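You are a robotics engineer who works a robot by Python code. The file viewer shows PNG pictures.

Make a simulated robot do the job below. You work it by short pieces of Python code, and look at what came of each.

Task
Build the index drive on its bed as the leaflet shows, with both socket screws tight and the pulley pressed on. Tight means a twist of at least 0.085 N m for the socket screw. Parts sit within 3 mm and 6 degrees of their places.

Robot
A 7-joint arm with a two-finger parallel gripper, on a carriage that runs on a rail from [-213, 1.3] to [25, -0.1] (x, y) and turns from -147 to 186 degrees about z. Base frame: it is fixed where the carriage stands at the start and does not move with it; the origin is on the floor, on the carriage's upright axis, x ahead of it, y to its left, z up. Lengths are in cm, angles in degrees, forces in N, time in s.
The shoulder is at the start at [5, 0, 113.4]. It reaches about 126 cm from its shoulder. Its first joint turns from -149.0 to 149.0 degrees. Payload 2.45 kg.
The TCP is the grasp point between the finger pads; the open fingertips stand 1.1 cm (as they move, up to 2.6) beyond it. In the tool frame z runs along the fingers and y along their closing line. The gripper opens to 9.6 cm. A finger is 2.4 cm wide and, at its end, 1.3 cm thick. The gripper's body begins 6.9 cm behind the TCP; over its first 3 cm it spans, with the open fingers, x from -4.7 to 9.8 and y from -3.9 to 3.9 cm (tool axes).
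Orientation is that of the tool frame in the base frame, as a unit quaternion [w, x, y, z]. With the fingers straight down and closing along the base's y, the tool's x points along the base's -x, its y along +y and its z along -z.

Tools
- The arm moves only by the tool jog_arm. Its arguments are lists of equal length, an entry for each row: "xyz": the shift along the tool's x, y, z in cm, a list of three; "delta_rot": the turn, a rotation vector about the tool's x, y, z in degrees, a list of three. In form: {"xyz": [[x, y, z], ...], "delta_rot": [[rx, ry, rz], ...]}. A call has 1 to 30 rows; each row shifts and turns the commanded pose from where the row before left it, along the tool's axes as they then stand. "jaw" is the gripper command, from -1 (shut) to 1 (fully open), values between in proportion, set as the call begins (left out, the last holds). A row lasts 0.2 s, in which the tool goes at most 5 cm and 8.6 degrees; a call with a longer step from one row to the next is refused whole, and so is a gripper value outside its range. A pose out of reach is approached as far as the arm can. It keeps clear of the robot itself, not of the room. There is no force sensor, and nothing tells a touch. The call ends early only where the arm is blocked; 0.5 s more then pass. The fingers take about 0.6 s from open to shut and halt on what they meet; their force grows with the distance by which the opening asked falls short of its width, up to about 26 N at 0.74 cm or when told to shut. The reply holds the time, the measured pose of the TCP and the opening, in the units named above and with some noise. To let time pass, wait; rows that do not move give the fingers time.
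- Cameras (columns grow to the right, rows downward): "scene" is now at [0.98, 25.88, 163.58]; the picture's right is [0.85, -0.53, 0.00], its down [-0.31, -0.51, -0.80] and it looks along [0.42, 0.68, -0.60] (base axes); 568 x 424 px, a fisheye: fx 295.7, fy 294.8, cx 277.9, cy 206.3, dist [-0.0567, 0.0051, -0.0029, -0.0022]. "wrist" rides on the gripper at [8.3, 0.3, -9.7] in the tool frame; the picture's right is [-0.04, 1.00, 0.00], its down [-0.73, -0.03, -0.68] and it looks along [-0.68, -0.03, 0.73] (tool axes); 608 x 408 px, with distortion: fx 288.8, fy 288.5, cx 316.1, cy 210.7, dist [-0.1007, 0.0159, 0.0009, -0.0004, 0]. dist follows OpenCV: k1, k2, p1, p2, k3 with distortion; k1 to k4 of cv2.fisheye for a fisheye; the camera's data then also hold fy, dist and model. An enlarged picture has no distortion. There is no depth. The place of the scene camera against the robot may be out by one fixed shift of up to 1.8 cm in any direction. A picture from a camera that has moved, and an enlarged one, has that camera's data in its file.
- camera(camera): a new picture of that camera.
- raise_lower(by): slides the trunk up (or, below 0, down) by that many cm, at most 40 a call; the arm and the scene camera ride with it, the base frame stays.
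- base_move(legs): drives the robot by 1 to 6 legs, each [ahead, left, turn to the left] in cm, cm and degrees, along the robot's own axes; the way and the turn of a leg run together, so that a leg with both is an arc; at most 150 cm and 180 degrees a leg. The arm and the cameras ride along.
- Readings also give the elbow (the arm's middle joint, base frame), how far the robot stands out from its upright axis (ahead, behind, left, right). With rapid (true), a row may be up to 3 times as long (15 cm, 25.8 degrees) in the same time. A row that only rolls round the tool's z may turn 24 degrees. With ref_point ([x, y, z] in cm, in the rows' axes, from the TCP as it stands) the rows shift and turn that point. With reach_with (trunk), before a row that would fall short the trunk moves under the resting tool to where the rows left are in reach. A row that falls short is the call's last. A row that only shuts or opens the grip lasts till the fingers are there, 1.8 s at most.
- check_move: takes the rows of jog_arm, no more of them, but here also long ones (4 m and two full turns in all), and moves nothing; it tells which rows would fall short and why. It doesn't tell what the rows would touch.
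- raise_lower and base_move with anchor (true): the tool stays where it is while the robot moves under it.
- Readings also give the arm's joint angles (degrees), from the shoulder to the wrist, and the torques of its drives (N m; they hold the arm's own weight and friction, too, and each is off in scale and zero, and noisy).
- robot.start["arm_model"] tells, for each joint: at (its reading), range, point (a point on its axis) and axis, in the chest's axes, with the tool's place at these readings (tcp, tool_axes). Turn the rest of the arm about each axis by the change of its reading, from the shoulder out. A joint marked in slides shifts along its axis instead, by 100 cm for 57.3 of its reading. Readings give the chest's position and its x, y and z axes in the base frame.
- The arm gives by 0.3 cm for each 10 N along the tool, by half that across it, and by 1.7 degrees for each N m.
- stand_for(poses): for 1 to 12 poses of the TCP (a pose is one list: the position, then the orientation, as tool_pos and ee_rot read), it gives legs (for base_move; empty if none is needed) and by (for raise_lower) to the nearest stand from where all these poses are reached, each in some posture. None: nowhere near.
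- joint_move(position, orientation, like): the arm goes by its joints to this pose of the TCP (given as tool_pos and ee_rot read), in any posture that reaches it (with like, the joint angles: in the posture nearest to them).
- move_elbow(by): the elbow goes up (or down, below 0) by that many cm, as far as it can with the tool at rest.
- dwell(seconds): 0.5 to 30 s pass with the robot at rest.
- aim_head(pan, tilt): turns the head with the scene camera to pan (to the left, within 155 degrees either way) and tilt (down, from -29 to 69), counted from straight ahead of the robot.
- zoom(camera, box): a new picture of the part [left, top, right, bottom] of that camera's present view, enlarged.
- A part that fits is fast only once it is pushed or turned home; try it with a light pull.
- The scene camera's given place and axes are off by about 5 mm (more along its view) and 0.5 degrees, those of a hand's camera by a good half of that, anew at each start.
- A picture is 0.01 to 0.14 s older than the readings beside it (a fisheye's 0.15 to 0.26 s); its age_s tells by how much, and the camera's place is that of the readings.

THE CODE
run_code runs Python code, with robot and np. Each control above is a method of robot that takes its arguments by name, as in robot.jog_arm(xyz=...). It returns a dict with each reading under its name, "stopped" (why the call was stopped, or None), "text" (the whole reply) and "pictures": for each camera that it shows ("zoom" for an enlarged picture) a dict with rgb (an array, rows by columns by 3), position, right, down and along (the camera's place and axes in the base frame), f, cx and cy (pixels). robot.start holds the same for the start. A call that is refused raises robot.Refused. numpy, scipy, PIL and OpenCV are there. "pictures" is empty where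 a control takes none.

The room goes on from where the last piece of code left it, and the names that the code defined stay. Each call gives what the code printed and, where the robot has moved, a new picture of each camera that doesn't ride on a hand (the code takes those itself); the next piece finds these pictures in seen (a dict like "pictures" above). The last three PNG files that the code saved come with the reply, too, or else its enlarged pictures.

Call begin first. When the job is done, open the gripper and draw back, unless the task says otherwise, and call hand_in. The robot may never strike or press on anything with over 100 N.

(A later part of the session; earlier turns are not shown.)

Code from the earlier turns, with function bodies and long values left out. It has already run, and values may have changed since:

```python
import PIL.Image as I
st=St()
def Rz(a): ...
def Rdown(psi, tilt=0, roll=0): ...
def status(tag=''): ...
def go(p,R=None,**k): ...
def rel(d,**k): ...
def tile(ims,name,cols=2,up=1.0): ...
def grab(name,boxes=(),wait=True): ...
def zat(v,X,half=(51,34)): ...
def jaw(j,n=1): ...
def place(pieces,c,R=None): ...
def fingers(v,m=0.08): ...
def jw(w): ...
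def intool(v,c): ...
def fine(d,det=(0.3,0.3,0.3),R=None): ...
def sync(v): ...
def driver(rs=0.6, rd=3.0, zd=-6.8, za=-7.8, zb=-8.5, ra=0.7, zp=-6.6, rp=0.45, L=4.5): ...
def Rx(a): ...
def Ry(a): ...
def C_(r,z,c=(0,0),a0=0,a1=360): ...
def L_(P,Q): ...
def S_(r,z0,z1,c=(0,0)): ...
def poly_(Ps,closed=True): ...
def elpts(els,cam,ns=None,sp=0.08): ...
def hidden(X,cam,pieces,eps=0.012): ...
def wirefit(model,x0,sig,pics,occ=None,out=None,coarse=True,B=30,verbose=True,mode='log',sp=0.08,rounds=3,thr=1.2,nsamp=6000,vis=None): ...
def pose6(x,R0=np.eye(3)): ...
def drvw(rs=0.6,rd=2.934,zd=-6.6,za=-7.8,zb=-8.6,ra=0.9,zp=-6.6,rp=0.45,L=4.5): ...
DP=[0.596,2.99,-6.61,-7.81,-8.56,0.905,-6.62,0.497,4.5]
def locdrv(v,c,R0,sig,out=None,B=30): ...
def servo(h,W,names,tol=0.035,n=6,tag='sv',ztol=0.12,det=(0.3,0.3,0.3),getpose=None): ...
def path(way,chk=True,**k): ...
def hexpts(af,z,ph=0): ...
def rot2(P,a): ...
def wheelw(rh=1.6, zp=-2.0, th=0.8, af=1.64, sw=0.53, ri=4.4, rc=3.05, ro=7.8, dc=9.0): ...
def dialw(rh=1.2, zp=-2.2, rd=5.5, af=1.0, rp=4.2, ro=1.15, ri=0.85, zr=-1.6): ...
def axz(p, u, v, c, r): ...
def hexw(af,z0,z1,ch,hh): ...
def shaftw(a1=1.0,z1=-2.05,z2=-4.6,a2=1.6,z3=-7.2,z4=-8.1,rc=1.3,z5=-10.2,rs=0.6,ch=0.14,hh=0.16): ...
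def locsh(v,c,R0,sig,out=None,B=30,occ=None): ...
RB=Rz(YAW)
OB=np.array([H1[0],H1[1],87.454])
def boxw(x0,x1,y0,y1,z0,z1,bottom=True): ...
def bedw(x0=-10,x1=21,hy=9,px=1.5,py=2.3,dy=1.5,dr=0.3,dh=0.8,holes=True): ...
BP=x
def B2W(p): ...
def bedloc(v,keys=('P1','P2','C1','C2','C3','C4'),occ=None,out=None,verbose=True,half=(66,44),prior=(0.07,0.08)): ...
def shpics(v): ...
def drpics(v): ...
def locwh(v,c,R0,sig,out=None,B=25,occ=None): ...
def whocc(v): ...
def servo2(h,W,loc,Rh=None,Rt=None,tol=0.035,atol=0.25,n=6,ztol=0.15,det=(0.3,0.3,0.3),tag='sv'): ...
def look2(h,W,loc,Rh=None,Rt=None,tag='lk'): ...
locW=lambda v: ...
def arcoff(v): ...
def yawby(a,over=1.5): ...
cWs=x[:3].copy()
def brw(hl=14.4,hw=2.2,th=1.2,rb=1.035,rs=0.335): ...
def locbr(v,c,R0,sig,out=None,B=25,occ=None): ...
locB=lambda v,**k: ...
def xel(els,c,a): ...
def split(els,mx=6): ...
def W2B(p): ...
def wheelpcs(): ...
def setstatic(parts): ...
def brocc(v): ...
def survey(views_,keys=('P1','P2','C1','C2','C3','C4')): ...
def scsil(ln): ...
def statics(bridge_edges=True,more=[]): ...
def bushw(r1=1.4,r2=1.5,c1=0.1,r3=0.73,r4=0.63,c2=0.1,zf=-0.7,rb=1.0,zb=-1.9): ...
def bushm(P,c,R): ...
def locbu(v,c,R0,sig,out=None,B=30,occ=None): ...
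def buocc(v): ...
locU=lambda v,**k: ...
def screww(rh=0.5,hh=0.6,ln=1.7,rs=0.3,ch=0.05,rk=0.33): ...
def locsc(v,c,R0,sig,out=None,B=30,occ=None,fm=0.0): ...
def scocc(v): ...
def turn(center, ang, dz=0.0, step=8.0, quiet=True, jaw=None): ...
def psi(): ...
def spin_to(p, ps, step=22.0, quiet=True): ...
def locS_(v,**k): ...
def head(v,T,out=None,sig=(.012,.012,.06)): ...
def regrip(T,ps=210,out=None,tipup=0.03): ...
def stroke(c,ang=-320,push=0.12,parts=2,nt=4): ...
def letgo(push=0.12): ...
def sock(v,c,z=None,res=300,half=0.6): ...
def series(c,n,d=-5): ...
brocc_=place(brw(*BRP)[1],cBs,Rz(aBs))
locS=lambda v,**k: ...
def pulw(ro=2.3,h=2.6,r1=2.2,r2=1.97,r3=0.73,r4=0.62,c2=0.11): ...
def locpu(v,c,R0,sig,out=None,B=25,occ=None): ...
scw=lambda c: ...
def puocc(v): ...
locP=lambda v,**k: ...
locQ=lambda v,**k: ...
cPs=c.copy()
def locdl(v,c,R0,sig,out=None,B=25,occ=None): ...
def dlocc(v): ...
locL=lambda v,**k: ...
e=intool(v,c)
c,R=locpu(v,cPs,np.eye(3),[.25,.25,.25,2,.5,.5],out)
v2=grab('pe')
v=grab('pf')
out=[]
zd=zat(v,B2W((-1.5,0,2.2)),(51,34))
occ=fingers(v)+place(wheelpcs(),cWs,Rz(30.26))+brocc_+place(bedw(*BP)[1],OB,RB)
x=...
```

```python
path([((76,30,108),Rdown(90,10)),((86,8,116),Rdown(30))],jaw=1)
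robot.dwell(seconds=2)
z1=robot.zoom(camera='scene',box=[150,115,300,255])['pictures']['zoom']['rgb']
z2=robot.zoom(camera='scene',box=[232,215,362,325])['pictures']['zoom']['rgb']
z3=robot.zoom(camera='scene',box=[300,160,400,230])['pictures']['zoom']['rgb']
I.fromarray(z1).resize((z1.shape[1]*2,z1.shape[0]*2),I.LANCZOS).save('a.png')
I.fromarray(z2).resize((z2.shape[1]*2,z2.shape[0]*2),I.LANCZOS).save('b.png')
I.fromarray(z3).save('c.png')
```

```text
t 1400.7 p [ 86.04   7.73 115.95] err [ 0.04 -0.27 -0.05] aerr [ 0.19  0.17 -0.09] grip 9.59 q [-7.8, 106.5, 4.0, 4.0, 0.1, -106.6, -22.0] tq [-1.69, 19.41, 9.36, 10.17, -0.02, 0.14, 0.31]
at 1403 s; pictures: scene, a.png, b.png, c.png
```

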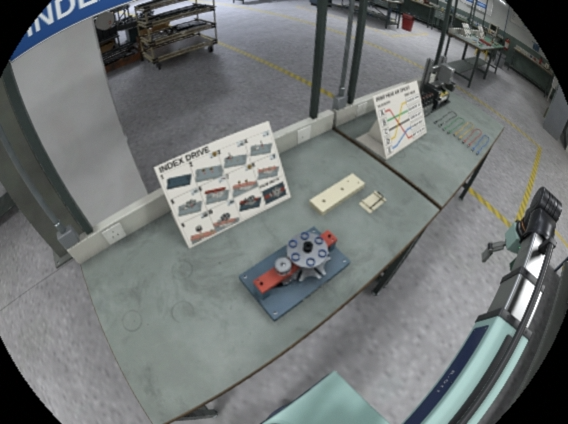

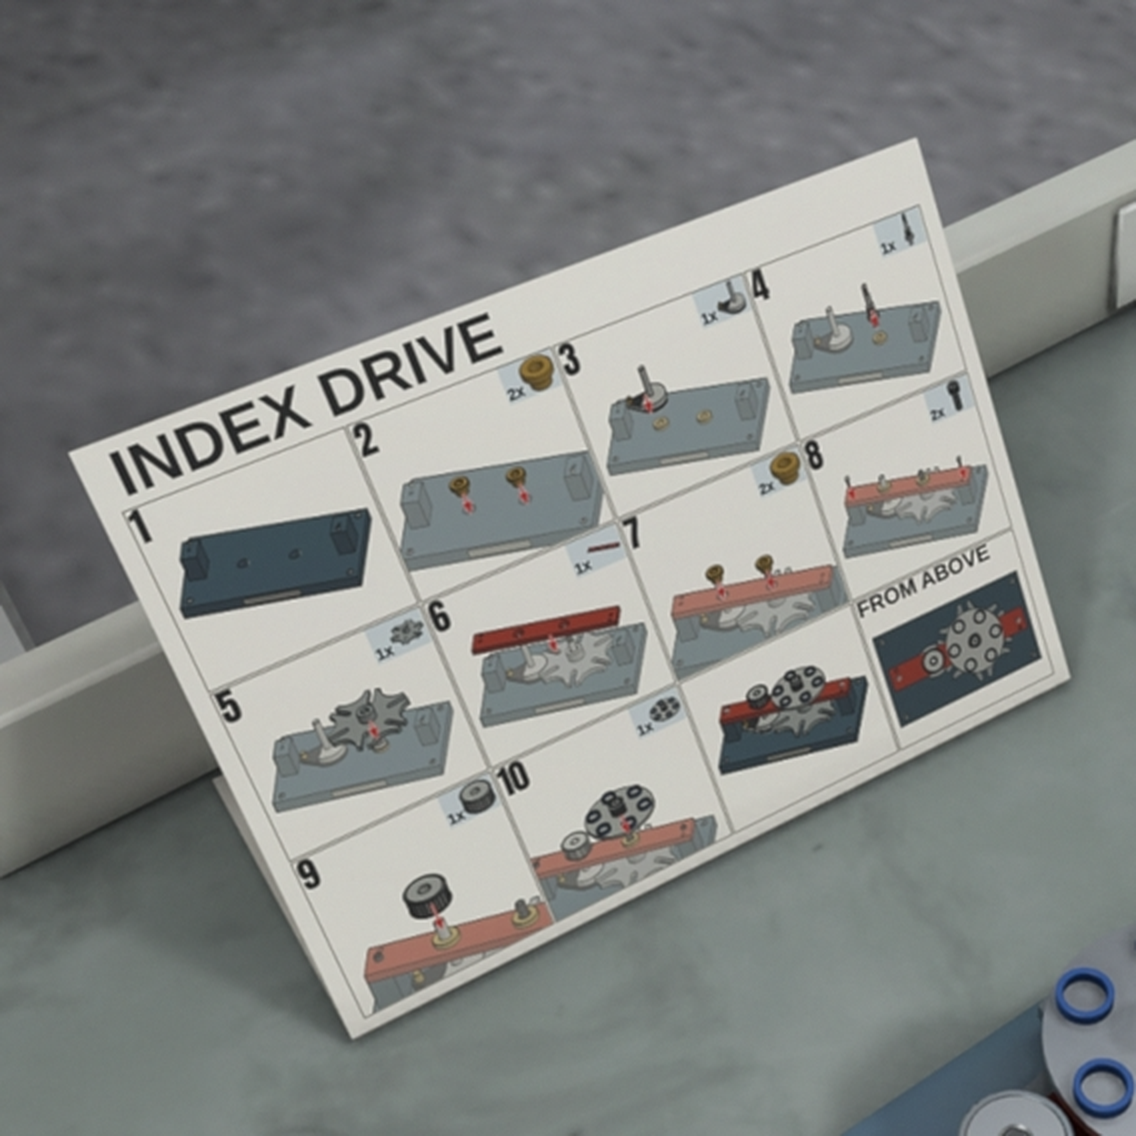

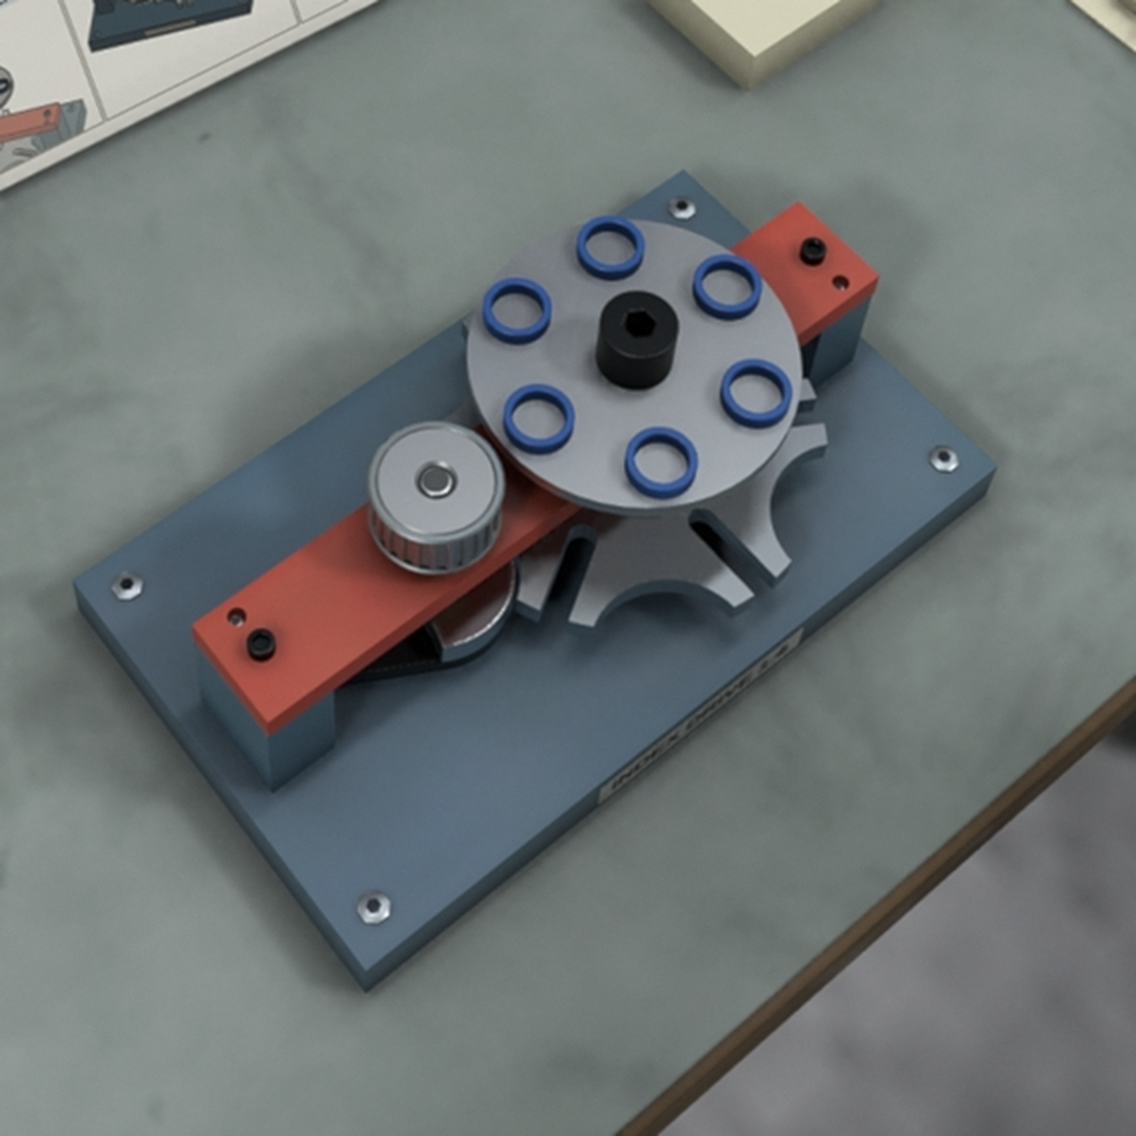

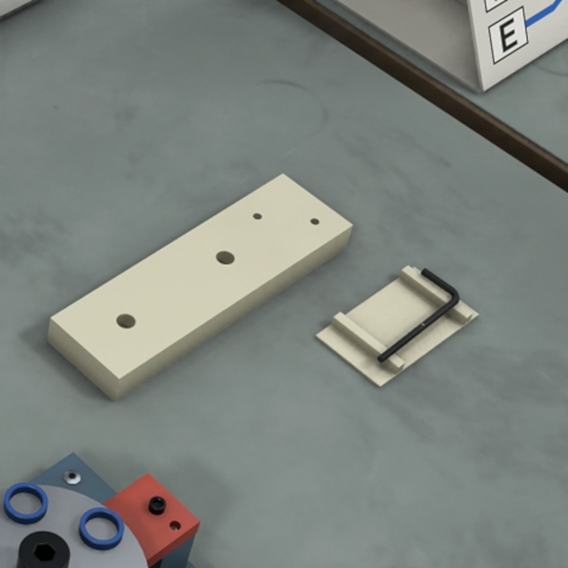

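Request:
hand_in()

```text
Handed in.
```

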